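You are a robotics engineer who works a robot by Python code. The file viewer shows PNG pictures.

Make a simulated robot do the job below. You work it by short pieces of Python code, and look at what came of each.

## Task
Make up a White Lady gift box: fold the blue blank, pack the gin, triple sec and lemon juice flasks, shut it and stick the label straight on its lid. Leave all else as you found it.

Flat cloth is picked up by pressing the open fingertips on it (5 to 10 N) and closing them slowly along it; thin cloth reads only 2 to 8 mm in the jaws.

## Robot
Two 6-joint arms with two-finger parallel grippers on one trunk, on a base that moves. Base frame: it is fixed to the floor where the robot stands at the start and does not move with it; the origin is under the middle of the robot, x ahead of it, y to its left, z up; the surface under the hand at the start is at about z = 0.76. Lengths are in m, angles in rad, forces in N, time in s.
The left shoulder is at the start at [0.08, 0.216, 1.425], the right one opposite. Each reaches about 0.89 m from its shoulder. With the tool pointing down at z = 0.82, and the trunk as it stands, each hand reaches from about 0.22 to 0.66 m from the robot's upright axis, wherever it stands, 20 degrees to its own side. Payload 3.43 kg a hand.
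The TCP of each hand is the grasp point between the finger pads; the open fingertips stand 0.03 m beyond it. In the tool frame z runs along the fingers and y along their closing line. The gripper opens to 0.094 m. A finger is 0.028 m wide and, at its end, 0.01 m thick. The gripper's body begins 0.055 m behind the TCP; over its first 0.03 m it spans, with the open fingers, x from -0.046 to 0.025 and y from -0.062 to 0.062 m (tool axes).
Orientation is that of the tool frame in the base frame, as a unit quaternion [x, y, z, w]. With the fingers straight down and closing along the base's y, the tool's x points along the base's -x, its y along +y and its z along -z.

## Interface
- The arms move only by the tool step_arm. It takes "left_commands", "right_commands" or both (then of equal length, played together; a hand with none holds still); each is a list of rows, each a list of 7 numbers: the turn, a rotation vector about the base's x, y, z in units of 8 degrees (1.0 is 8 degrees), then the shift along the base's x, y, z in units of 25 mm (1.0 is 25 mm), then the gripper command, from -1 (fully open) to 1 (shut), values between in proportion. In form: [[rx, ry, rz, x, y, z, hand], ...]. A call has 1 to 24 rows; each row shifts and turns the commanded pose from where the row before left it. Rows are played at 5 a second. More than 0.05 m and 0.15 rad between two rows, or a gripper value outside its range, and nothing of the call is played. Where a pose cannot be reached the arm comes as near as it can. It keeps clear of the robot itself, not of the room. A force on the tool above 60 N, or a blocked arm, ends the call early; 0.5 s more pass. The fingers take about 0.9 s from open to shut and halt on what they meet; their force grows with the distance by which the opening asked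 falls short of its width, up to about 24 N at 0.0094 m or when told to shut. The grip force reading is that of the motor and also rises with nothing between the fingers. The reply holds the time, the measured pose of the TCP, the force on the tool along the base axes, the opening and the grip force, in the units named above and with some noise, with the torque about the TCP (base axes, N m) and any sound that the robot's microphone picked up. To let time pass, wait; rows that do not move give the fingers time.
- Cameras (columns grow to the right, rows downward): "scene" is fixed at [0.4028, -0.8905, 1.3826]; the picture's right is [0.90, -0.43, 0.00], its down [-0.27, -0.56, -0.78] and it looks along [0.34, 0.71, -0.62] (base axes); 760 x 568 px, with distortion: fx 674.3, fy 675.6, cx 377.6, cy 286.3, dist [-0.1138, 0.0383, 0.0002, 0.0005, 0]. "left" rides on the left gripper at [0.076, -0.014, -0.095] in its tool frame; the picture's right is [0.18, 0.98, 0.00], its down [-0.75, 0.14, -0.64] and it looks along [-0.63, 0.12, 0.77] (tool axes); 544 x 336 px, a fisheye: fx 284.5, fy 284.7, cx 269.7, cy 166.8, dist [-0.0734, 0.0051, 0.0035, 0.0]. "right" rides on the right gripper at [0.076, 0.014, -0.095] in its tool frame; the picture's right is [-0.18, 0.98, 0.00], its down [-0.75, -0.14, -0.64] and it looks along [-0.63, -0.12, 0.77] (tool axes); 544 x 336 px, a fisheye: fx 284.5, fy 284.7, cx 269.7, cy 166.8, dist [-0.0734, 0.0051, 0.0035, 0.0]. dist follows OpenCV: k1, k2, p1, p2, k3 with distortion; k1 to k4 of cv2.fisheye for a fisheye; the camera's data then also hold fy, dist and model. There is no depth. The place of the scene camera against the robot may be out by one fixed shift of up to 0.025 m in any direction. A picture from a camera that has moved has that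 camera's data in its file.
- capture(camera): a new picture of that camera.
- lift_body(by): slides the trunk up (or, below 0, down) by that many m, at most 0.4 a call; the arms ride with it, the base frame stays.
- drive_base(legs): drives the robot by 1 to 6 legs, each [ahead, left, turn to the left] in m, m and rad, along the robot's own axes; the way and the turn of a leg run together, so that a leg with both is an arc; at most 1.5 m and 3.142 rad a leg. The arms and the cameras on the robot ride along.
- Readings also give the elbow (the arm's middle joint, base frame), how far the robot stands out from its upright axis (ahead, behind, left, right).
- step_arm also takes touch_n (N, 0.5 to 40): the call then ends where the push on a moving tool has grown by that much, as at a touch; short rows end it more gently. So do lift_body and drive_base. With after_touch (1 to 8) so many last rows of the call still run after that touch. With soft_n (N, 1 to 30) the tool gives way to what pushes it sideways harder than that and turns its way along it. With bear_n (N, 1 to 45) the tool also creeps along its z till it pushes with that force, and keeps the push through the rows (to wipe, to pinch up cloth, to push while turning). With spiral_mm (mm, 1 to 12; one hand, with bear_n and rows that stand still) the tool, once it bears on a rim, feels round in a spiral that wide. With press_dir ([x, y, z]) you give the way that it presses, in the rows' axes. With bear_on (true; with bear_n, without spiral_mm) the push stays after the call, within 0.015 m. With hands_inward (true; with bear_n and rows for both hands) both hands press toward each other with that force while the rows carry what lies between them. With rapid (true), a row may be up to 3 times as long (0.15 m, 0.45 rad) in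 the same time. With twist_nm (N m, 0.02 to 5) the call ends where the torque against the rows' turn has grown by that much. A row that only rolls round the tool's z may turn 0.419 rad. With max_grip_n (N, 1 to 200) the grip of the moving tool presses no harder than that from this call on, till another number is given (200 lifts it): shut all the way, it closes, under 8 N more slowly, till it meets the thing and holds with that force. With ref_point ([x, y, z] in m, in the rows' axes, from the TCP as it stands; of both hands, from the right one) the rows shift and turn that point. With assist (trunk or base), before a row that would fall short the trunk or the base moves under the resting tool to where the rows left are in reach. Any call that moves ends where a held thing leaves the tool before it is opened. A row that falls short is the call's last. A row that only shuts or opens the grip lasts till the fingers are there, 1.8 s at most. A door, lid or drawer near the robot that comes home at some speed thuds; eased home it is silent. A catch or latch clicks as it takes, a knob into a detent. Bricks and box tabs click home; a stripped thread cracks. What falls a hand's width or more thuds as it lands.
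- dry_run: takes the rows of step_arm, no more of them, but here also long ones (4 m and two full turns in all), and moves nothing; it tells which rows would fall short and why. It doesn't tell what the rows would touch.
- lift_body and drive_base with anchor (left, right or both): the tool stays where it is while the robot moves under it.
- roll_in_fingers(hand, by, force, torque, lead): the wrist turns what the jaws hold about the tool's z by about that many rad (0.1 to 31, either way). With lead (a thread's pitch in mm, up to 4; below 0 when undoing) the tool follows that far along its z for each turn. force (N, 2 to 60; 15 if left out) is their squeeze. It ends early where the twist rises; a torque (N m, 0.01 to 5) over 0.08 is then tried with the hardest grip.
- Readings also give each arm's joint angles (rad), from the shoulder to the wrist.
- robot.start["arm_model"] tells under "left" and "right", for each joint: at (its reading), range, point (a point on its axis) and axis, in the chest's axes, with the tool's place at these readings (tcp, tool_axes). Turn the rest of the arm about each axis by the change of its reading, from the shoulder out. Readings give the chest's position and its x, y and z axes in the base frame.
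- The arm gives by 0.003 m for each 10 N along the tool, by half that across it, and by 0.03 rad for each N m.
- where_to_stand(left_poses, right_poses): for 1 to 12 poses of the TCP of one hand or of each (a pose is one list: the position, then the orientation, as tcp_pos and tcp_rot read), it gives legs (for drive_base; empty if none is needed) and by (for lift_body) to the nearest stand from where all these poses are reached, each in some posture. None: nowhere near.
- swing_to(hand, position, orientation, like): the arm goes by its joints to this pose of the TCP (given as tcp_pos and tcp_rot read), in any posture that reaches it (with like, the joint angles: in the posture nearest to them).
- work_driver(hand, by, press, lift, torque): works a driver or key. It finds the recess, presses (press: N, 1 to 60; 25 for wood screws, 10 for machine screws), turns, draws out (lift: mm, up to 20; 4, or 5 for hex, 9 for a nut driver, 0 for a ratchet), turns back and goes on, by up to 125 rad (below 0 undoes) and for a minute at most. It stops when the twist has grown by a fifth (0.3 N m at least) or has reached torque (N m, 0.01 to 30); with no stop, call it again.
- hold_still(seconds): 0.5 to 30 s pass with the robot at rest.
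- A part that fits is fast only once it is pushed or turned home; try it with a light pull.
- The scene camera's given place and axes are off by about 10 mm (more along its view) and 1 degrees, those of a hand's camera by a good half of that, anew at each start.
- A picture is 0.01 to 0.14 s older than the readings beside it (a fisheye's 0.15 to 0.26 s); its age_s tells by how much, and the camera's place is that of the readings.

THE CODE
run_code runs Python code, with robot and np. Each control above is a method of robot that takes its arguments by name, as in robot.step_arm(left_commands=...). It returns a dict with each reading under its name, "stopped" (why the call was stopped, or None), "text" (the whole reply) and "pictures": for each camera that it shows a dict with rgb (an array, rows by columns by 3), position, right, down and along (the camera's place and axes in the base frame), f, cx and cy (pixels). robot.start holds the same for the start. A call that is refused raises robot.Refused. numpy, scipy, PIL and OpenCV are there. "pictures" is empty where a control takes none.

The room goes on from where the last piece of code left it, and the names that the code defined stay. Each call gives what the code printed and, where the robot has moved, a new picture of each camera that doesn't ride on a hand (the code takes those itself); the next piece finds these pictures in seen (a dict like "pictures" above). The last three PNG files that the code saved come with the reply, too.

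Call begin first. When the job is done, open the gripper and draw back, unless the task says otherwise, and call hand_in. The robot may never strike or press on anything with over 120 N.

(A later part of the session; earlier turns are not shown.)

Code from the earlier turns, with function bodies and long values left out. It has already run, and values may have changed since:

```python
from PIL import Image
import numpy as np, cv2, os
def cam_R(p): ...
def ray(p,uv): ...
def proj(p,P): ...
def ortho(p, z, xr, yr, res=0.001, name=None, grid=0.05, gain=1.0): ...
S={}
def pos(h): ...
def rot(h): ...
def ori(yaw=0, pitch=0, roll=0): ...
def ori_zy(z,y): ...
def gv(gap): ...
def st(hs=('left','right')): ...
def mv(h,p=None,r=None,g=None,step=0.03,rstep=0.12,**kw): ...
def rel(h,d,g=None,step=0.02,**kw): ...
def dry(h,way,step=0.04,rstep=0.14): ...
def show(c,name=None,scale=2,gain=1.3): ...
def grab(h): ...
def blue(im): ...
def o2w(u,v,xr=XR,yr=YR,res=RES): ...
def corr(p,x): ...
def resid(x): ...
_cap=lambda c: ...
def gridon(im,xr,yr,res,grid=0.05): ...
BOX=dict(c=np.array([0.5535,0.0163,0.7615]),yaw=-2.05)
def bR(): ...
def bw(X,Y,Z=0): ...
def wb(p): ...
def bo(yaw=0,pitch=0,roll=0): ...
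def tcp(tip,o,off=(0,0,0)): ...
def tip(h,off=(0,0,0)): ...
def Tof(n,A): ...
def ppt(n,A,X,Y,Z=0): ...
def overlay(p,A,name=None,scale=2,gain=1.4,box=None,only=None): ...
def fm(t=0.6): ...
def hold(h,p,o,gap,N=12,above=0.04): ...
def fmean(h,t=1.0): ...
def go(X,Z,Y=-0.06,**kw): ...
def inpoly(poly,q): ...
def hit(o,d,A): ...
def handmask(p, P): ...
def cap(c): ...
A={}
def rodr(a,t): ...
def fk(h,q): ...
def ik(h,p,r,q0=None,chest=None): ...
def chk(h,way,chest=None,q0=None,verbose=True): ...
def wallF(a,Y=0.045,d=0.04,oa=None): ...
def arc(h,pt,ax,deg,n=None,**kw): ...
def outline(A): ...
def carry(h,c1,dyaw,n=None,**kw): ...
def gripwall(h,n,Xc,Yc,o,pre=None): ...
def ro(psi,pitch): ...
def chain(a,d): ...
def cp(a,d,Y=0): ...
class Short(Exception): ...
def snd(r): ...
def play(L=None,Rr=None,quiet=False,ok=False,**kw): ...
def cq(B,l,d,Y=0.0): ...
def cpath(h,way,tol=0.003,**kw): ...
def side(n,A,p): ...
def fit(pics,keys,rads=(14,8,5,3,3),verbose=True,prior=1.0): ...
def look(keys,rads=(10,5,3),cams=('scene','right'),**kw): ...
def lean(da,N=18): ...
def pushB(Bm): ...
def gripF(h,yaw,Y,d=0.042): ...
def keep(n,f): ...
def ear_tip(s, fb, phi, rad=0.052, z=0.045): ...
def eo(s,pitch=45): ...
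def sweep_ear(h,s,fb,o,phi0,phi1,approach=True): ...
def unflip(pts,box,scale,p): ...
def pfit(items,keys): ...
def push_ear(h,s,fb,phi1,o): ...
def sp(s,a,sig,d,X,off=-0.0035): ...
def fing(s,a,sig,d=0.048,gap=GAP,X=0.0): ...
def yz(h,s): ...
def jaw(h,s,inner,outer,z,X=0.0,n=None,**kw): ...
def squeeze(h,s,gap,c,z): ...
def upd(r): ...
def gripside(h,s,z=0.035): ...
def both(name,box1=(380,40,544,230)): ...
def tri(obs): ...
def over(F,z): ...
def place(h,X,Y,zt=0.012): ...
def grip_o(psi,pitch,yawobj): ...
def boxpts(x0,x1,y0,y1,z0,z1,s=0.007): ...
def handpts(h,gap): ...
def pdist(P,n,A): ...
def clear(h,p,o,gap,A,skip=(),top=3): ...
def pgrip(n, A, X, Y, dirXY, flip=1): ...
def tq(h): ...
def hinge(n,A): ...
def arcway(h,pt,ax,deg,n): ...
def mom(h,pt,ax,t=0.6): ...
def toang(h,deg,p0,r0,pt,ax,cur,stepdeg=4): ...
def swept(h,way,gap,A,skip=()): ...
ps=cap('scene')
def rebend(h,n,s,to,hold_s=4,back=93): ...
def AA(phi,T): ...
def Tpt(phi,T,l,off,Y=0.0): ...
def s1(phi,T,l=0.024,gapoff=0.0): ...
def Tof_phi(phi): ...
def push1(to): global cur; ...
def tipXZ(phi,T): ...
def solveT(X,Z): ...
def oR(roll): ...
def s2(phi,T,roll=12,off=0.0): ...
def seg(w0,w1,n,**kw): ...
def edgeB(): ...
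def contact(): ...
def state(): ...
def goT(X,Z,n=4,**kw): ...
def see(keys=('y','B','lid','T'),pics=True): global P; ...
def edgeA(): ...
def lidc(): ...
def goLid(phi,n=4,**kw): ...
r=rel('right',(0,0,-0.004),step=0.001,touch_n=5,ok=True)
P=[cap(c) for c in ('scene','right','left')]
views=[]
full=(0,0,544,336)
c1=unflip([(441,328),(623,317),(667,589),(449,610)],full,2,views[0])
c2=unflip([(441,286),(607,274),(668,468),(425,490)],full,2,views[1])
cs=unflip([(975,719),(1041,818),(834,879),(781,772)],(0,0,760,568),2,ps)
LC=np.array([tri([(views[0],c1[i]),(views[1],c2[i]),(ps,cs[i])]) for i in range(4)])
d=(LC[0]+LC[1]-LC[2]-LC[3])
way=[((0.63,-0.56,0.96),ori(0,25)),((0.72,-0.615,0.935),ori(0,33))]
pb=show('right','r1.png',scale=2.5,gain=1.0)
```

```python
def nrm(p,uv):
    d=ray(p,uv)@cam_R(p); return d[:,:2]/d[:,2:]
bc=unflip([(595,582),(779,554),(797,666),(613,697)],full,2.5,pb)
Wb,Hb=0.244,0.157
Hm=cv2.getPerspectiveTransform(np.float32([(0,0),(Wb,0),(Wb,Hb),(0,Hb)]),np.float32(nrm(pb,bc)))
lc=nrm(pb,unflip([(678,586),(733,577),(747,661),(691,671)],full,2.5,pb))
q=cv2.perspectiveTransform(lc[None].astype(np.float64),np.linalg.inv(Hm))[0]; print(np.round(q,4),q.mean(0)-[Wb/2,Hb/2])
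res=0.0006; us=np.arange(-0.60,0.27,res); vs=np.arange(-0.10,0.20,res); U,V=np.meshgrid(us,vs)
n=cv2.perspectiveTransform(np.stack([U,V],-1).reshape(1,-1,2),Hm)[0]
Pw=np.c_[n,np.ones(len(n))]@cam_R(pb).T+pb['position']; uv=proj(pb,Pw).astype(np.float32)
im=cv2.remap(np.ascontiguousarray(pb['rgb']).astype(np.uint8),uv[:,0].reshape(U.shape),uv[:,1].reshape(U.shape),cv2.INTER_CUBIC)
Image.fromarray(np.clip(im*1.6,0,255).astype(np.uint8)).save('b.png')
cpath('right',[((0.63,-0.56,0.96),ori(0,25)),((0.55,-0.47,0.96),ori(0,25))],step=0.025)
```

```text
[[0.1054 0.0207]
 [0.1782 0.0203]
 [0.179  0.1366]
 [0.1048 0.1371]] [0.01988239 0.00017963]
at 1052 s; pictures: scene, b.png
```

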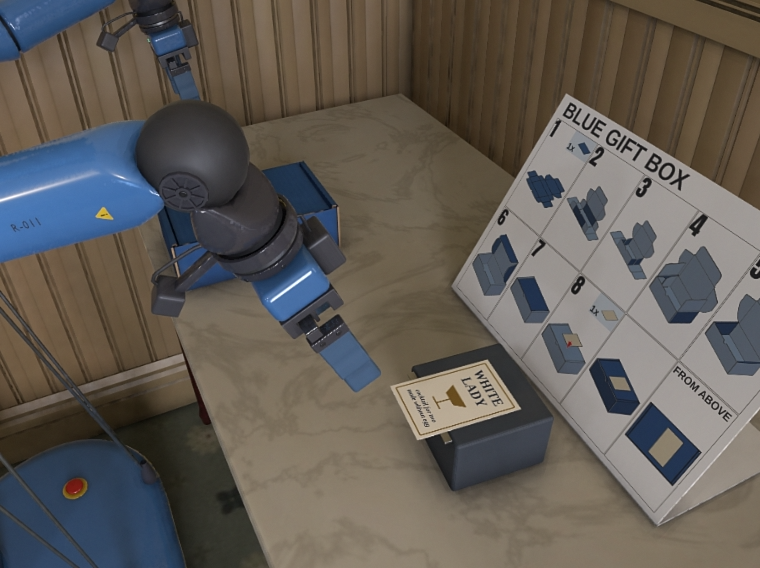

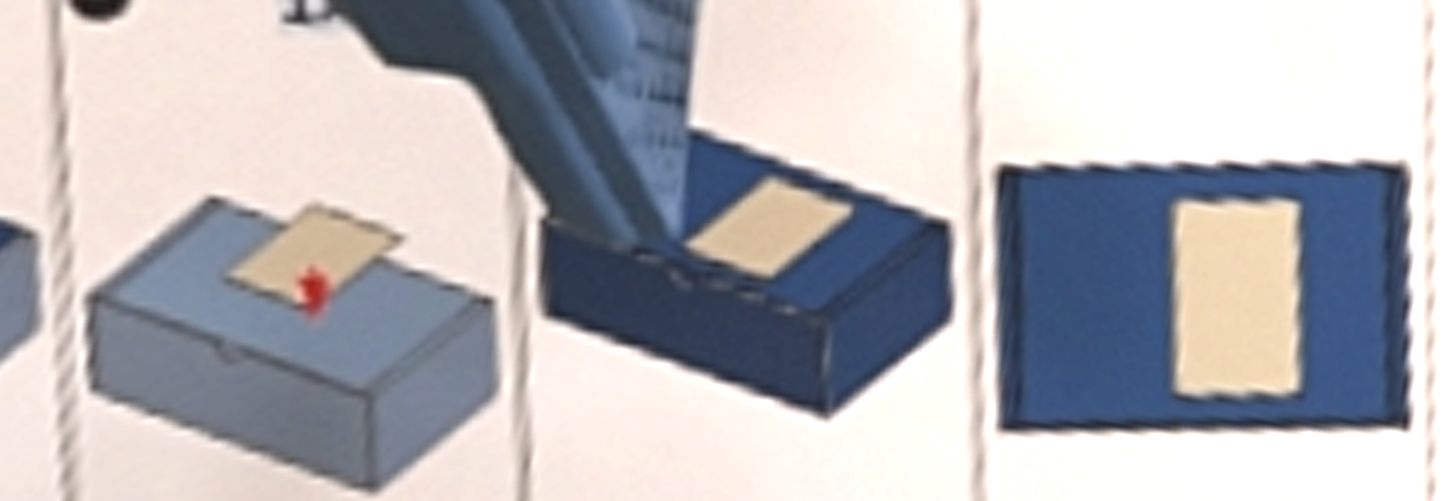

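```python
LZ=0.835; LYAW=-5.75
Lf=np.r_[((LC[2]+LC[3])/2)[:2]-[0.0003,0],LZ]; print(Lf)
def lo(az,pitch):
    a,p_=np.radians(az),np.radians(pitch)
    z=np.array([np.cos(a)*np.cos(p_),np.sin(a)*np.cos(p_),-np.sin(p_)]); return ori_zy(z,[0,0,1])
oL=lo(LYAW,2); zL=np.array([np.cos(np.radians(LYAW)),np.sin(np.radians(LYAW)),0])
tipL=Lf+0.018*zL
oP=lo(BOX['yaw'],10); tipP=bw(-0.057+0.018,-0.020,0.080+0.017)
for ch in [(0.10,-0.105,1.37),(0.10,-0.105,1.30),(0.04,-0.105,1.30),(0.04,-0.105,1.25),(0.0,-0.105,1.25)]:
    print(ch)
    way=[((0.55,-0.47,0.94),ori(0,25)),((0.55,-0.48,0.89),ori_zy([0.85,0,-0.5],[0.2,0.7,0.5])),(tcp(tipL-0.04*zL,oL),oL),(tcp(tipL,oL),oL),(tcp((0.58,-0.3,0.89),lo(45,8)),lo(45,8)),(tcp(tipP,oP),oP)]
    print(chk('right',way,chest=ch))
```

```text
[ 0.61378314 -0.48775571  0.835     ]
(0.1, -0.105, 1.37)
[ 0.55 -0.47  0.94] q [ 0.48 -0.04  2.11  0.2  -1.68 -0.42] err 0.000 elbow [ 0.2  -0.33  1.01] wrist [ 0.46 -0.47  1.13]
[ 0.55 -0.48  0.89] q [ 0.69 -0.29  1.92  0.79 -0.88 -0.31] err 0.000 elbow [ 0.13 -0.28  1.01] wrist [ 0.37 -0.48  0.99]
[ 0.561 -0.482  0.836] q [ 0.67 -0.23  1.37  2.1  -0.68 -0.67] err 0.000 elbow [ 0.14 -0.29  1.01] wrist [ 0.36 -0.46  0.84]
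[ 0.601 -0.486  0.836] q [ 0.59 -0.14  1.29  2.18 -0.61 -0.72] err 0.000 elbow [ 0.17 -0.31  1.01] wrist [ 0.4  -0.47  0.84]
[ 0.558 -0.322  0.894] q [ 0.55 -0.19  1.61  1.46 -1.32 -0.12] err 0.000 elbow [ 0.15 -0.3   1.01] wrist [ 0.41 -0.47  0.92]
[ 0.604 -0.09   0.863] q [-0.07  0.26  1.01  1.43 -1.43 -0.29] err 0.000 elbow [ 0.31 -0.31  1.03] wrist [ 0.6  -0.29  0.9 ]
0.00012602479316351802
(0.1, -0.105, 1.3)
[ 0.55 -0.47  0.94] q [ 0.48  0.06  2.24  0.21 -1.91 -0.38] err 0.000 elbow [ 0.23 -0.35  0.94] wrist [ 0.46 -0.47  1.13]
[ 0.55 -0.48  0.89] q [ 0.69 -0.28  2.13  0.68 -1.05 -0.13] err 0.000 elbow [ 0.13 -0.28  0.94] wrist [ 0.37 -0.48  0.99]
[ 0.561 -0.482  0.836] q [ 0.67 -0.31  1.68  1.82 -0.59 -0.32] err 0.000 elbow [ 0.12 -0.27  0.94] wrist [ 0.36 -0.46  0.84]
[ 0.601 -0.486  0.836] q [ 0.59 -0.22  1.61  1.84 -0.51 -0.32] err 0.000 elbow [ 0.14 -0.3   0.94] wrist [ 0.4  -0.47  0.84]
[ 0.558 -0.322  0.894] q [ 0.55 -0.22  1.86  1.41 -1.35  0.1 ] err 0.000 elbow [ 0.14 -0.3   0.94] wrist [ 0.41 -0.47  0.92]
[ 0.604 -0.09   0.863] q [-0.07  0.19  1.33  1.4  -1.47 -0.03] err 0.000 elbow [ 0.28 -0.31  0.95] wrist [ 0.6  -0.29  0.9 ]
0.0001935749756083269
(0.04, -0.105, 1.3)
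[ 0.55 -0.47  0.94] q [ 0.41  0.19  2.07  0.18 -1.85 -0.33] err 0.000 elbow [ 0.22 -0.36  0.95] wrist [ 0.46 -0.47  1.13]
[ 0.55 -0.48  0.89] q [ 0.56 -0.14  2.01  0.58 -0.99 -0.  ] err 0.000 elbow [ 0.11 -0.31  0.94] wrist [ 0.37 -0.48  0.99]
[ 0.561 -0.482  0.836] q [ 0.54 -0.18  1.57  1.87 -0.46 -0.34] err 0.000 elbow [ 0.09 -0.31  0.94] wrist [ 0.36 -0.46  0.84]
[ 0.601 -0.486  0.836] q [ 0.48 -0.08  1.48  1.9  -0.41 -0.37] err 0.000 elbow [ 0.13 -0.32  0.94] wrist [ 0.4  -0.47  0.84]
[ 0.558 -0.322  0.894] q [ 0.46 -0.08  1.72  1.4  -1.26  0.13] err 0.000 elbow [ 0.13 -0.32  0.94] wrist [ 0.41 -0.47  0.92]
[ 0.604 -0.09   0.863] q [-0.06  0.39  1.05  1.41 -1.47 -0.12] err 0.000 elbow [ 0.29 -0.31  0.98] wrist [ 0.6  -0.29  0.9 ]
0.00017949006260912568
(0.04, -0.105, 1.25)
[ 0.55 -0.47  0.94] q [ 0.41  0.28  2.14  0.19 -1.98 -0.3 ] err 0.011 elbow [ 0.25 -0.38  0.91] wrist [ 0.46 -0.47  1.13]
[ 0.55 -0.48  0.89] q [ 0.56 -0.11  2.14  0.53 -1.13  0.09] err 0.000 elbow [ 0.12 -0.32  0.89] wrist [ 0.37 -0.48  0.99]
[ 0.561 -0.482  0.836] q [ 0.54 -0.21  1.76  1.54 -0.44  0.02] err 0.000 elbow [ 0.09 -0.3   0.89] wrist [ 0.36 -0.46  0.84]
[ 0.601 -0.486  0.836] q [ 0.48 -0.11  1.67  1.52 -0.38  0.04] err 0.000 elbow [ 0.12 -0.32  0.89] wrist [ 0.4  -0.47  0.84]
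[ 0.558 -0.322  0.894] q [ 0.46 -0.07  1.87  1.35 -1.29  0.29] err 0.000 elbow [ 0.13 -0.33  0.89] wrist [ 0.41 -0.47  0.92]
[ 0.604 -0.09   0.863] q [-0.06  0.36  1.25  1.39 -1.5   0.05] err 0.000 elbow [ 0.28 -0.31  0.92] wrist [ 0.6  -0.29  0.9 ]
0.010830803235057477
(0.0, -0.105, 1.25)
[ 0.55 -0.47  0.94] q [ 0.37  0.36  2.    0.17 -1.95 -0.28] err 0.000 elbow [ 0.23 -0.38  0.92] wrist [ 0.46 -0.47  1.13]
[ 0.55 -0.48  0.89] q [ 0.5  -0.01  2.04  0.48 -1.1   0.15] err 0.000 elbow [ 0.11 -0.34  0.89] wrist [ 0.37 -0.48  0.99]
[ 0.561 -0.482  0.836] q [ 0.47 -0.12  1.67  1.52 -0.37  0.04] err 0.000 elbow [ 0.07 -0.32  0.89] wrist [ 0.36 -0.46  0.84]
[ 0.601 -0.486  0.836] q [ 0.43 -0.01  1.56  1.53 -0.33  0.04] err 0.000 elbow [ 0.11 -0.33  0.89] wrist [ 0.4  -0.47  0.84]
[ 0.558 -0.322  0.894] q [ 0.41  0.03  1.77  1.34 -1.24  0.29] err 0.000 elbow [ 0.12 -0.34  0.89] wrist [ 0.41 -0.47  0.92]
[ 0.604 -0.09   0.863] q [-0.06  0.49  1.03  1.4  -1.49 -0.03] err 0.000 elbow [ 0.28 -0.31  0.95] wrist [ 0.6  -0.29  0.9 ]
0.0001693236365352367
at 1052 s; pictures: none, as the robot has not moved
```

```python
cpath('left',[((0.55,0.19,0.93),ori(0,16))],step=0.025)
r=upd(robot.drive_base(legs=[[-0.035,0.0,0.0]],anchor='both')); print(r['stopped'],r['robot x, y, heading'])
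r=upd(robot.lift_body(by=-0.10,anchor='both')); print(r['stopped'],S['chest position']); st()
oM=ori_zy([0.85,0,-0.5],[0.2,0.7,0.5])
way=[((0.535,-0.475,0.905),oM,gv(0.024)),(tcp(tipL-0.06*zL+[0,0,0.02],oL),oL),(tcp(tipL-0.045*zL,oL),oL)]
dry('right',way+[(tcp(tipL,oL),oL),(tcp(tipL+[-0.02,0,0.05],oL),oL),(tcp((0.58,-0.3,0.89),lo(45,8)),lo(45,8)),(tcp(tipP,oP),oP)])
chk('right',way); swept('right',way,0.024,A)
```

```text
None [0.0619, -0.1044, 0.003]
None [0.0649, -0.1054, 1.3638]
left p [0.5487 0.1897 0.9326] z [ 0.28 -0.   -0.96] y [-0.  1. -0.] F [-0.2, -1.0, -0.3] gap 0.094 gf 0.2 q [ 0.23  0.07  0.    2.02  0.07 -1.81 -0.2 ]
right p [ 0.5493 -0.4699  0.9611] z [ 0.43  0.   -0.9 ] y [-0.  1.  0.] F [-0.4, 0.7, -0.6] gap 0.0942 gf 0.0 q [ 0.44  0.08  0.    2.07  0.19 -1.74 -0.38]
right hand would fall short: row 2 (row 2: the arm would meet the robot's body; short by 0.036 m and 0.768 rad; another posture of the arm reaches the last pose; with assist the robot looks for a place from which the rows are in reach)
[ 0.535 -0.475  0.905] q [ 0.62 -0.26  1.96  0.7  -0.89 -0.19] err 0.000 elbow [ 0.1  -0.29  1.  ] wrist [ 0.36 -0.47  1.01]
[ 0.541 -0.48   0.856] q [ 0.62 -0.24  1.47  2.04 -0.6  -0.57] err 0.000 elbow [ 0.1  -0.29  1.  ] wrist [ 0.34 -0.46  0.86]
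[ 0.556 -0.482  0.836] q [ 0.59 -0.18  1.35  2.15 -0.6  -0.69] err 0.000 elbow [ 0.12 -0.31  1.  ] wrist [ 0.35 -0.46  0.84]
    f-/disp 0.072 f+/disp 0.075 f-/table 0.148
    f-/disp 0.056 f+/disp 0.061 f-/table 0.128
    f-/disp 0.044 f+/disp 0.049 f-/table 0.110
    f-/disp 0.030 f+/disp 0.040 body/table 0.088
    f-/disp 0.020 f+/disp 0.033 body/table 0.059
    f-/disp 0.013 f+/disp 0.025 body/table 0.037
    f-/disp 0.008 f+/disp 0.017 body/table 0.030
    f-/disp 0.003 f+/disp 0.009 body/table 0.024
    f-/disp 0.000 f+/disp 0.002 body/table 0.017
at 1057 s; pictures: scene
```

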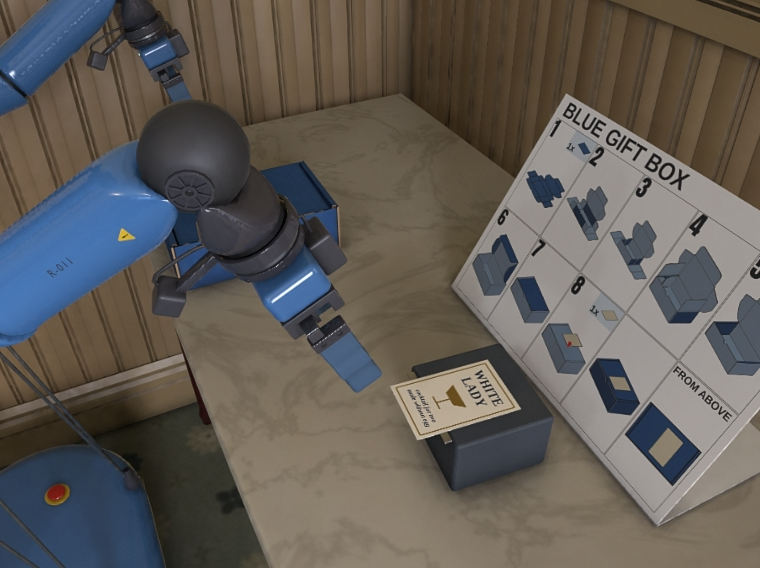

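```python
r=upd(robot.drive_base(legs=[[-0.065,0.0,0.0]],anchor='both')); print(r['stopped'],r['robot x, y, heading'])
r=upd(robot.lift_body(by=-0.06,anchor='both')); print(r['stopped'],S['chest position']); st()
oM=ori_zy([0.8,0,-0.6],[0.3,0.6,0.5])
way=[((0.545,-0.48,0.91),oM,gv(0.024)),(tcp(tipL-0.05*zL+[0,0,0.03],lo(LYAW,14)),lo(LYAW,14)),(tcp(tipL-0.045*zL,oL),oL)]
dry('right',way+[(tcp(tipL,oL),oL),(tcp(tipL+[-0.02,0,0.05],oL),oL),(tcp((0.60,-0.3,0.89),lo(45,8)),lo(45,8)),(tcp(tipP,oP),oP)])
chk('right',way); swept('right',way,0.024,A)
o=ori(0,0); chk('left',[(tcp(bw(0.03,-0.02,0.12),ori(0,5)),ori(0,5)),(tcp(bw(0.03,-0.02,0.08),o),o),(tcp(bw(-0.05,-0.05,0.08),o),o)])
```

```text
None [-0.0002, -0.1073, -0.0]
None [-0.0006, -0.1042, 1.3033]
left p [0.5491 0.1898 0.933 ] z [ 0.28 -0.   -0.96] y [-0.  1. -0.] F [0.6, 1.2, -0.3] gap 0.094 gf 0.1 q [ 0.19  0.3   0.    1.91  0.06 -1.93 -0.16]
right p [ 0.5504 -0.4684  0.9639] z [ 0.43  0.01 -0.9 ] y [-0.01  1.    0.  ] F [0.2, -0.2, -0.8] gap 0.0942 gf 0.1 q [ 0.37  0.31  0.    1.97  0.17 -1.86 -0.3 ]
every row is in reach
[ 0.545 -0.48   0.91 ] q [ 0.49 -0.    1.98  0.42 -1.15  0.28] err 0.000 elbow [ 0.11 -0.34  0.94] wrist [ 0.38 -0.48  1.03]
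[ 0.552 -0.482  0.872] q [ 0.48 -0.13  1.76  0.87 -0.48  0.66] err 0.000 elbow [ 0.07 -0.32  0.94] wrist [ 0.35 -0.46  0.92]
[ 0.556 -0.482  0.836] q [ 0.48 -0.09  1.48  1.93 -0.41 -0.41] err 0.000 elbow [ 0.08 -0.32  0.94] wrist [ 0.35 -0.46  0.84]
    f-/disp 0.074 f+/disp 0.077 f-/table 0.151
    f-/disp 0.056 f+/disp 0.062 f-/table 0.131
    f-/disp 0.041 f+/disp 0.049 f-/table 0.113
    f-/disp 0.029 f+/disp 0.042 f-/table 0.101
    f-/disp 0.017 f+/disp 0.037 body/table 0.084
    f-/disp 0.008 f+/disp 0.032 body/table 0.067
    f-/disp 0.003 f+/disp 0.022 body/table 0.050
    f-/disp 0.000 f+/disp 0.012 body/table 0.034
    f-/disp 0.000 f+/disp 0.002 body/table 0.017
[0.603 0.01  0.912] q [-0.2   0.53  1.5  -0.02 -1.94  0.19] err 0.000 elbow [0.29 0.07 1.01] wrist [0.58 0.01 1.12]
[0.606 0.01  0.872] q [-0.19  0.56  1.33  0.   -1.88  0.19] err 0.000 elbow [0.3  0.07 1.02] wrist [0.61 0.01 1.08]
[ 0.634 -0.071  0.872] q [-0.32  0.71  1.05  0.   -1.76  0.32] err 0.000 elbow [0.33 0.03 1.05] wrist [ 0.63 -0.07  1.08]
at 1061 s; pictures: scene
```

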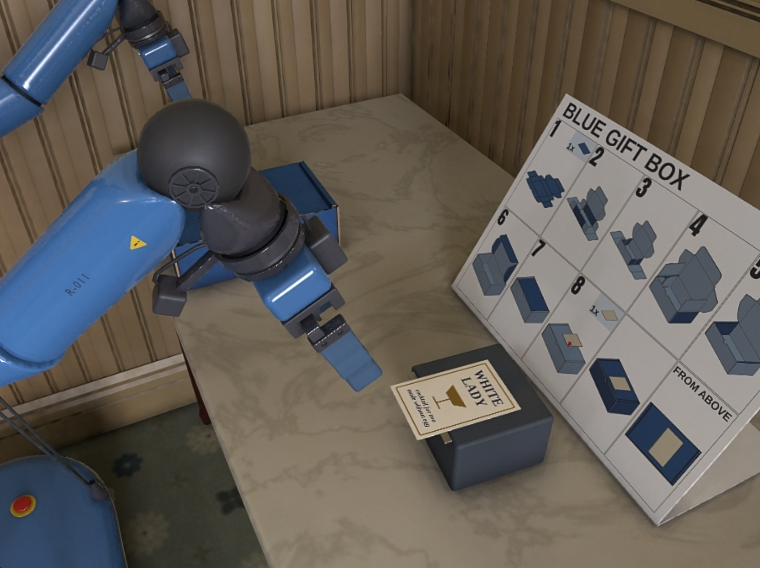

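```python
cpath('right',way[:2],step=0.02,rstep=0.08)
cpath('right',way[2:],step=0.005,rstep=0.03)
upd(robot.hold_still(seconds=0.7)); st(['right']); print(tip('right'))
pr=cap('right'); ps=cap('scene')
def drawpts(p,Pts,name,scale=3,gain=1.3,box=None,closed=True):
    im=cv2.resize(np.clip(p['rgb'].astype(float)*gain,0,255).astype(np.uint8),None,fx=scale,fy=scale,interpolation=cv2.INTER_CUBIC)
    for Pp in Pts:
        Pp=np.array(Pp); Q=np.concatenate([np.linspace(Pp[i],Pp[(i+1)%len(Pp)],12) for i in range(len(Pp))])
        uv=(proj(p,Q)+0.5)*scale-0.5; cv2.polylines(im,[np.round(uv*16).astype(np.int32)],True,(255,0,0),1,cv2.LINE_AA,4)
    if box is not None: im=im[int(box[1]*scale):int(box[3]*scale),int(box[0]*scale):int(box[2]*scale)]
    if p['model']=='fisheye': im=im[::-1,::-1]
    Image.fromarray(im).save(name)
LC2=LC.copy(); LC2[:,2]=LZ
drawpts(pr,[LC2],'r.png',scale=2.5); drawpts(ps,[LC2],'s.png',scale=4,box=(280,310,570,510))
```

```text
right p [ 0.5578 -0.4831  0.8373] z [ 0.99 -0.1  -0.03] y [ 0.03 -0.01  1.  ] F [-0.4, 0.0, 0.5] gap 0.0237 gf 0.2 q [ 0.48 -0.09  0.    1.48  1.94 -0.41 -0.41]
[ 0.58863117 -0.48619278  0.83636541]
at 1068 s; pictures: scene, r.png, s.png
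```

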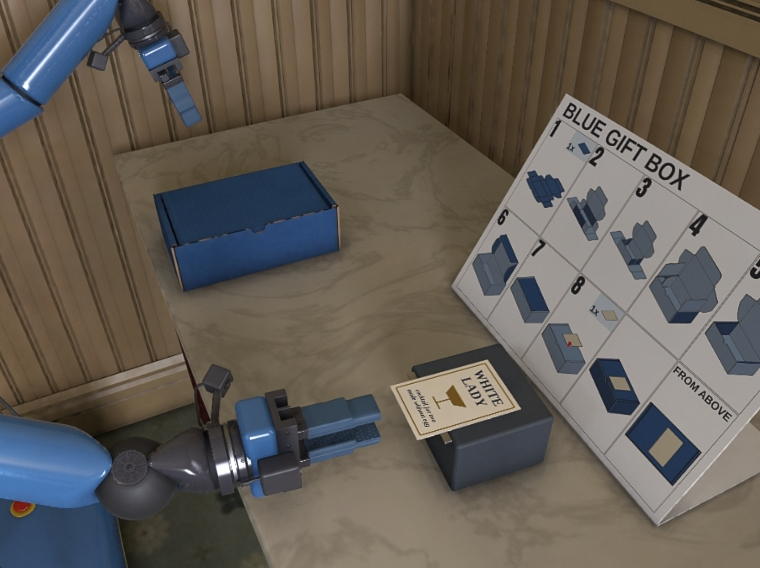

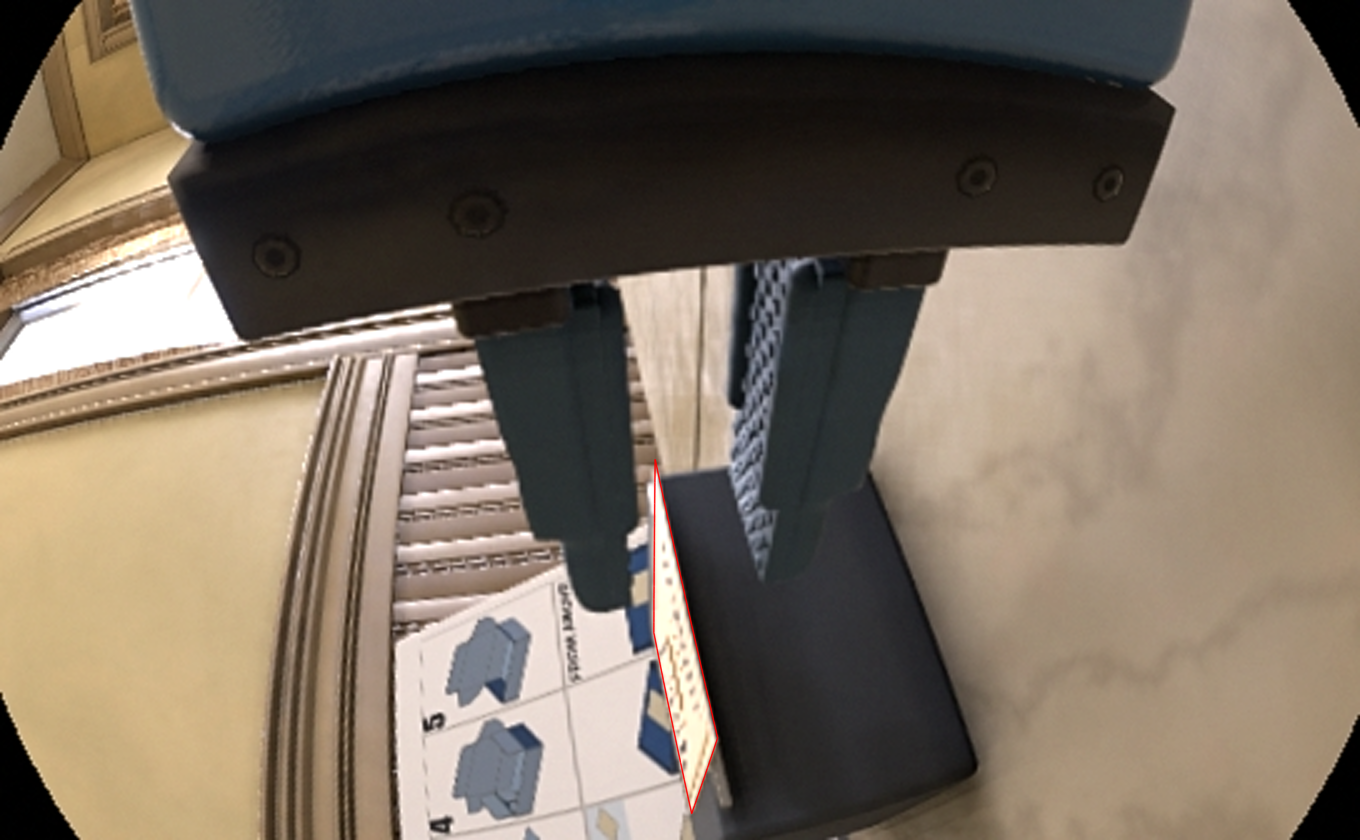

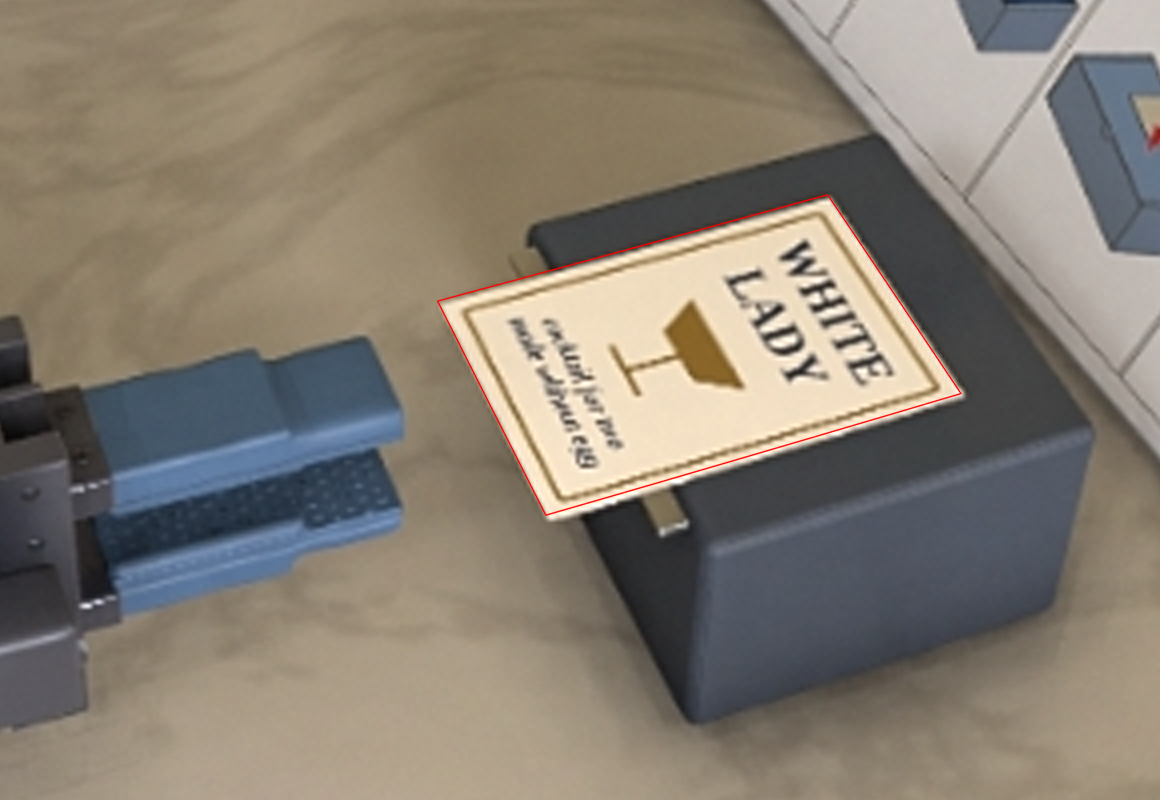

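```python
A.update(B=91.5,lid=88.5,T=90)
fit([ps],['x','y','yaw'],(5,3,3)); overlay(ps,A,'b.png',scale=4,box=(130,130,400,330),only=('F','OL','OR','lid'))
oL=lo(LYAW,1); tipL=Lf+0.016*zL
r=mv('right',tcp(tipL,oL),oL,step=0.004,rstep=0.02,touch_n=3,ok=True); print(r['stopped'],tip('right'))
mv('right',g=1.0); print(fmean('right',0.8)); st(['right'])
pg,rg=pos('right'),rot('right')
LAB=rg.inv().apply(LC2-pg); print(np.round(LAB,4))
pr=cap('right'); ps=cap('scene')
drawpts(pr,[LC2],'r.png',scale=2.5); drawpts(ps,[LC2],'s.png',scale=4,box=(280,310,570,510))
```

```text
fit {'x': 585.0, 'y': -23.1, 'yaw': 89.3} med 0.51 {'base': 1, 'B': 33, 'lid': 31, 'OL': 33, 'SL': 3, 'OR': 31, 'SR': 21}
None [ 0.62883982 -0.48946531  0.83378624]
[0.5 0.3 1.8]
right p [ 0.5986 -0.486   0.836 ] z [ 0.99 -0.1  -0.02] y [ 0.02 -0.    1.  ] F [0.5, 0.3, 1.8] gap 0.0 gf 23.0 q [ 0.43  0.02  0.    1.34  2.08 -0.38 -0.55]
[[ 0.038   0.0012  0.1296]
 [-0.0383  0.0012  0.1293]
 [-0.0379 -0.0007  0.0157]
 [ 0.0376 -0.0007  0.0155]]
at 1073 s; pictures: scene, b.png, r.png, s.png
```

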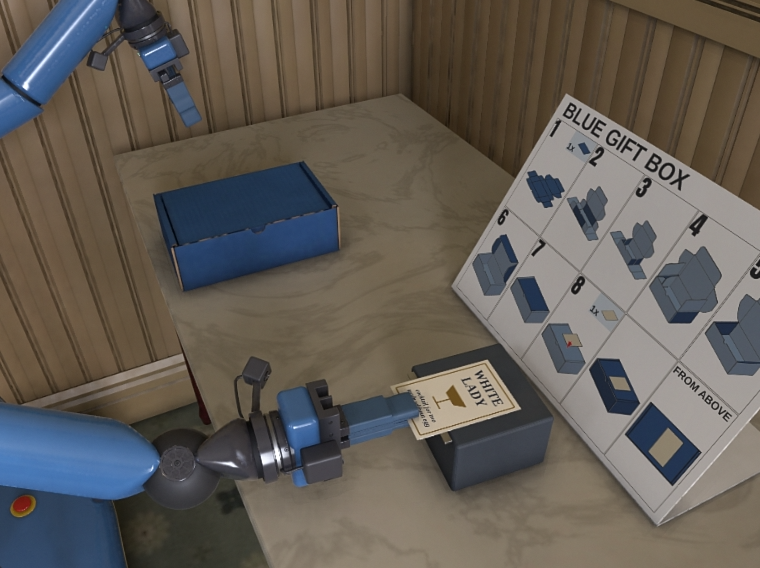

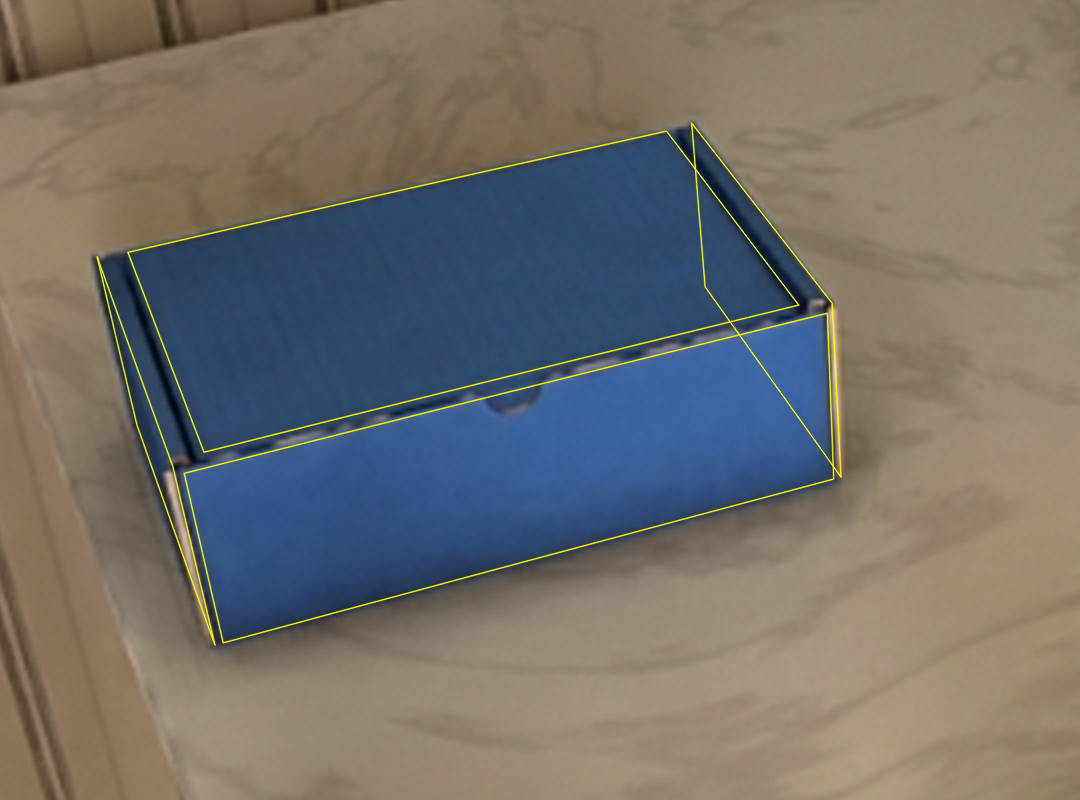

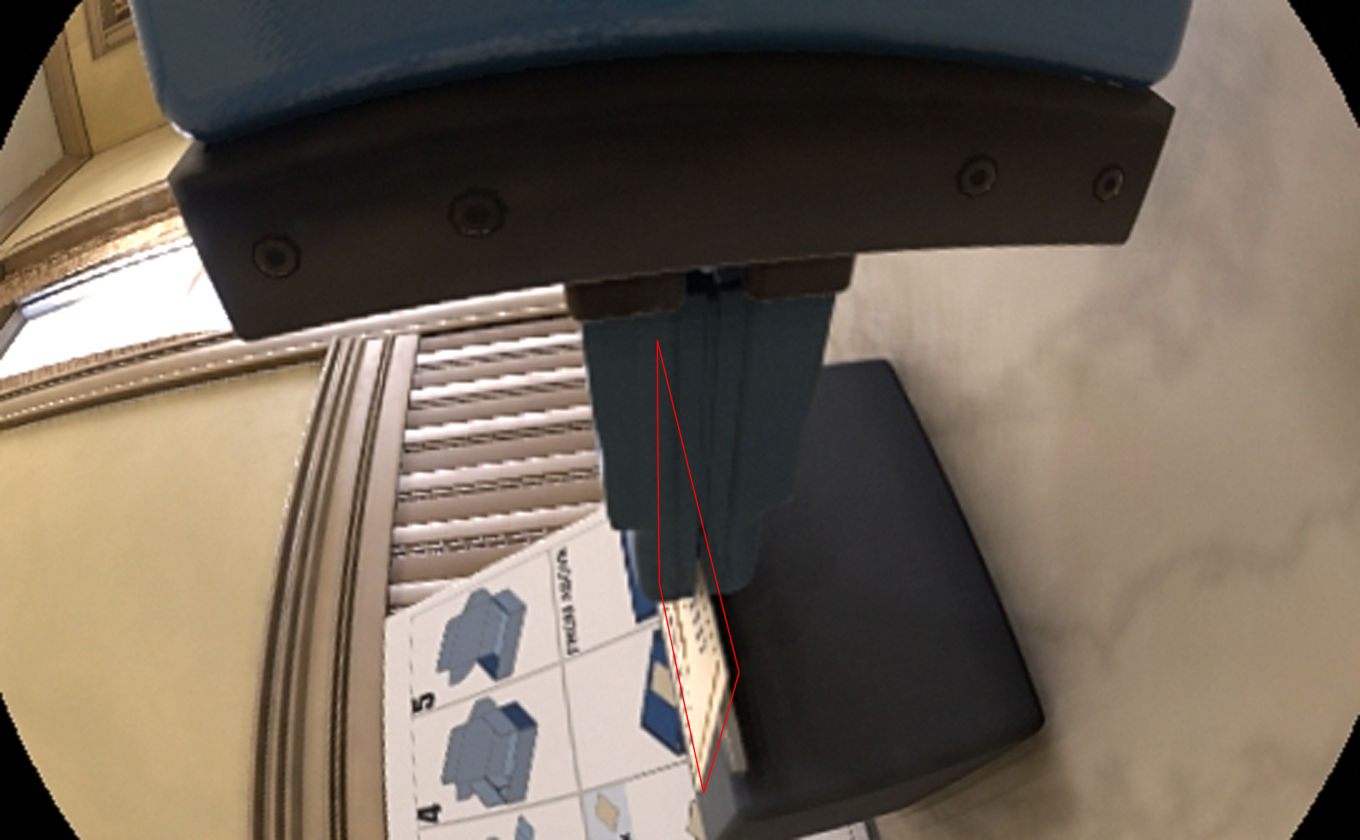

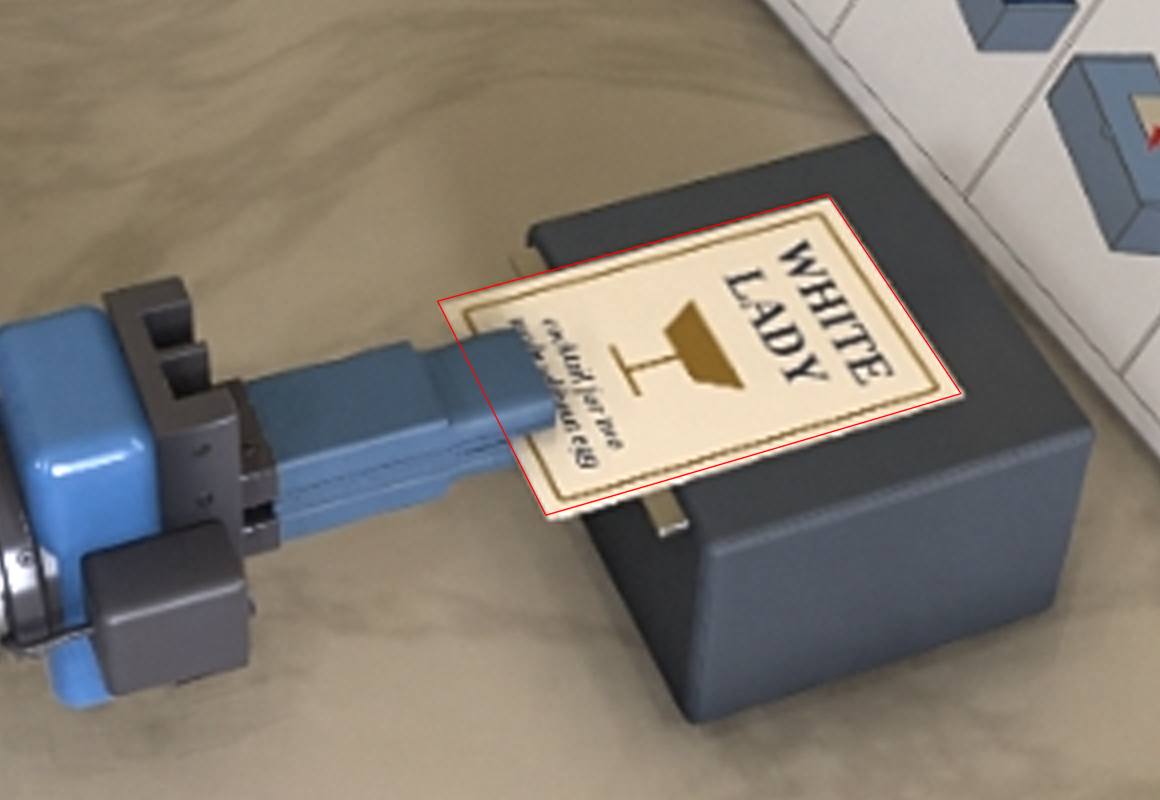

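```python
for i in range(3):
    r=rel('right',-0.003*zL+np.array([0,0,0.003]),step=0.0015,touch_n=8,ok=True); print(r['stopped'],np.round(tip('right'),4),fmean('right',0.6),np.round(tq('right'),3),S['right_finger_gap'])
    if r['stopped']: break
def labw(): return rot('right').apply(LAB)+pos('right')
pr=cap('right'); ps=cap('scene')
drawpts(pr,[labw()],'r.png',scale=2.5); drawpts(ps,[labw()],'s.png',scale=4,box=(280,310,570,510))
```

```text
None [ 0.6257 -0.4882  0.837 ] [ 0.3  0.3 -0.8] [ 0.01 -0.03 -0.01] 0.0
None [ 0.6226 -0.4881  0.8403] [-1.2  0.1  0.3] [0.02 0.   0.02] 0.0
None [ 0.6203 -0.4886  0.8429] [-0.8 -0.5  0.1] [0.02 0.02 0.04] 0.0
at 1078 s; pictures: scene, r.png, s.png
```

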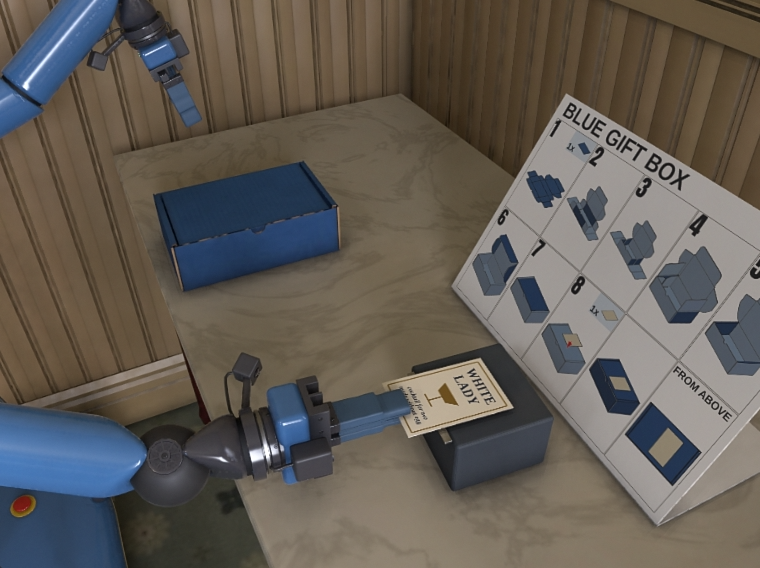

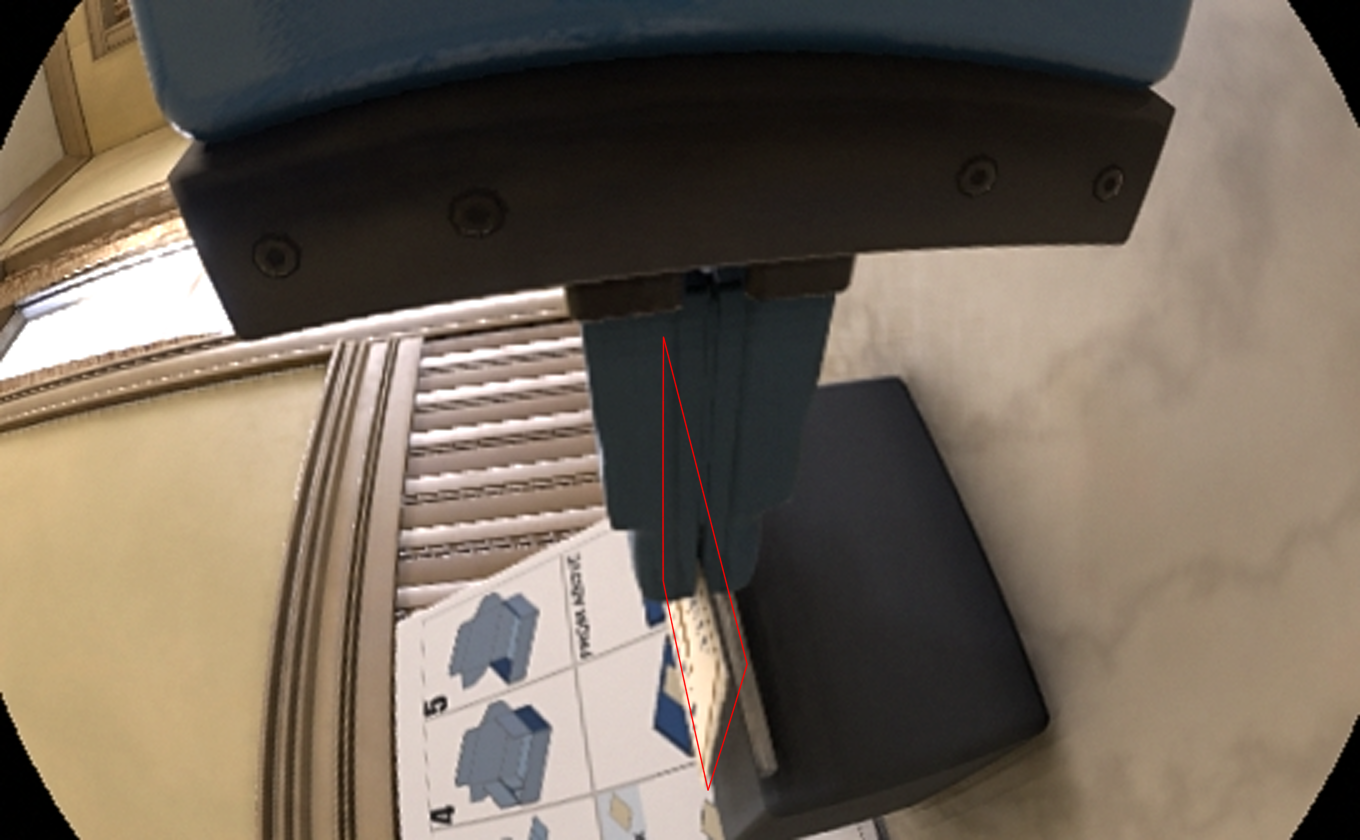

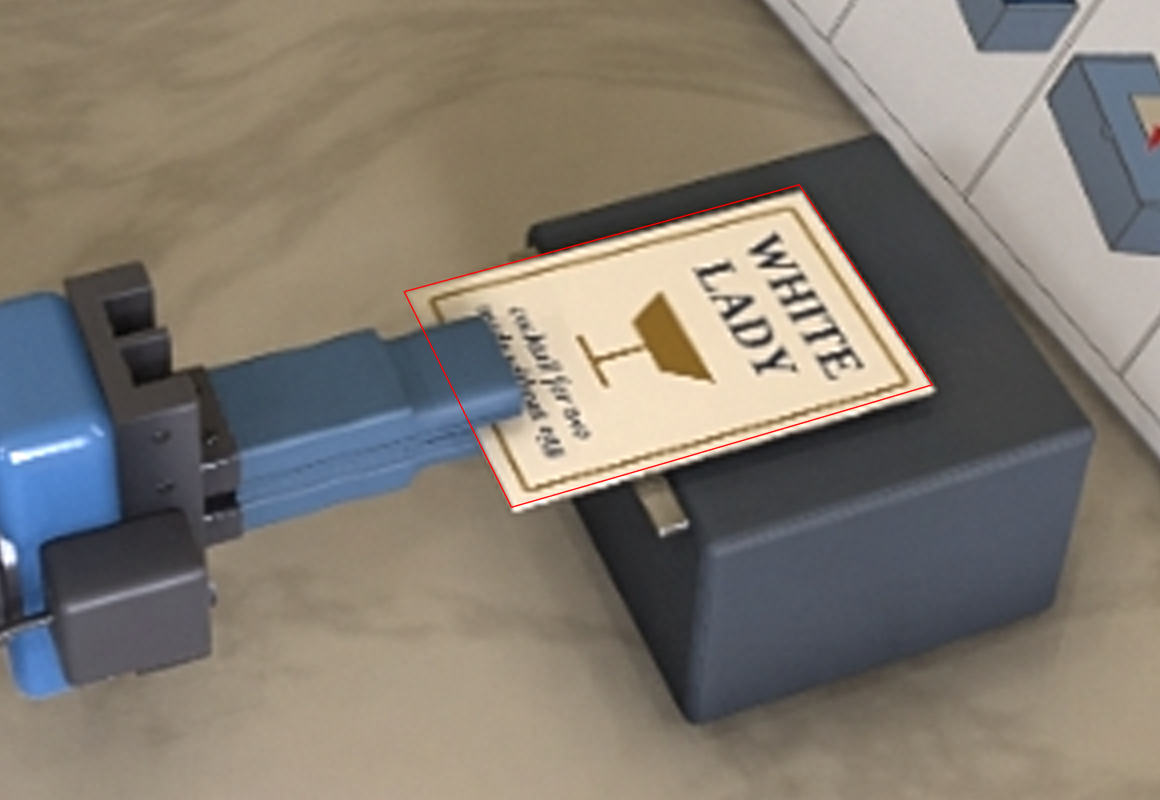

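```python
cpath('right',[(tcp(tipL-0.02*zL+[0,0,0.055],oL),oL)],step=0.008)
upd(robot.hold_still(seconds=0.6))
ps=cap('scene'); drawpts(ps,[labw()],'s0.png',scale=4,box=(280,290,570,490))
oP=lo(BOX['yaw'],10); tipP=bw(-0.057+0.0155,-0.020,0.080+0.017)
way=[(tcp((0.62,-0.40,0.895),lo(20,4)),lo(20,4)),(tcp((0.62,-0.28,0.90),lo(50,6)),lo(50,6)),(tcp((0.605,-0.15,0.90),lo(80,8)),lo(80,8)),(tcp(tipP+[0,0,0.04],oP),oP)]
dry('right',way); swept('right',way,0,A)
cpath('right',way,step=0.02,rstep=0.08)
upd(robot.hold_still(seconds=0.6))
ps=cap('scene'); drawpts(ps,[labw()],'s.png',scale=4,box=(130,130,400,330)); st()
pr=cap('right'); drawpts(pr,[labw()],'r.png',scale=2.5)
```

```text
every row is in reach
    f-/disp 0.029 f+/disp 0.046 body/disp 0.057
    f-/disp 0.032 body/disp 0.046 f+/disp 0.048
    body/disp 0.034 f-/disp 0.034 f+/disp 0.050
    body/disp 0.020 f-/disp 0.037 f+/disp 0.055
    body/disp 0.005 f-/disp 0.047 f+/disp 0.064
    body/disp 0.005 f-/disp 0.061 wrist/disp 0.067
    body/disp 0.022 wrist/disp 0.047 body/table 0.089
    body/disp 0.029 wrist/disp 0.038 body/table 0.090
    wrist/disp 0.046 body/disp 0.052 f-/F 0.072
    wrist/disp 0.053 f-/F 0.057 f-/lid 0.058
    f-/lid 0.051 f-/T 0.051 f-/F 0.052
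    f-/lid 0.046 f-/T 0.046 f-/F 0.049
left p [0.5496 0.1913 0.9313] z [ 0.28 -0.   -0.96] y [-0.  1. -0.] F [0.1, 0.2, 0.2] gap 0.094 gf 0.1 q [ 0.19  0.3   0.    1.91  0.06 -1.93 -0.16]
right p [ 0.6049 -0.094   0.9051] z [ 0.02  0.98 -0.17] y [0.   0.17 0.98] F [-0.1, 0.5, -1.1] gap 0.0 gf 22.2 q [-0.05  0.51  0.    0.98  1.4  -1.49 -0.08]
at 1086 s; pictures: scene, s0.png, s.png, r.png
```

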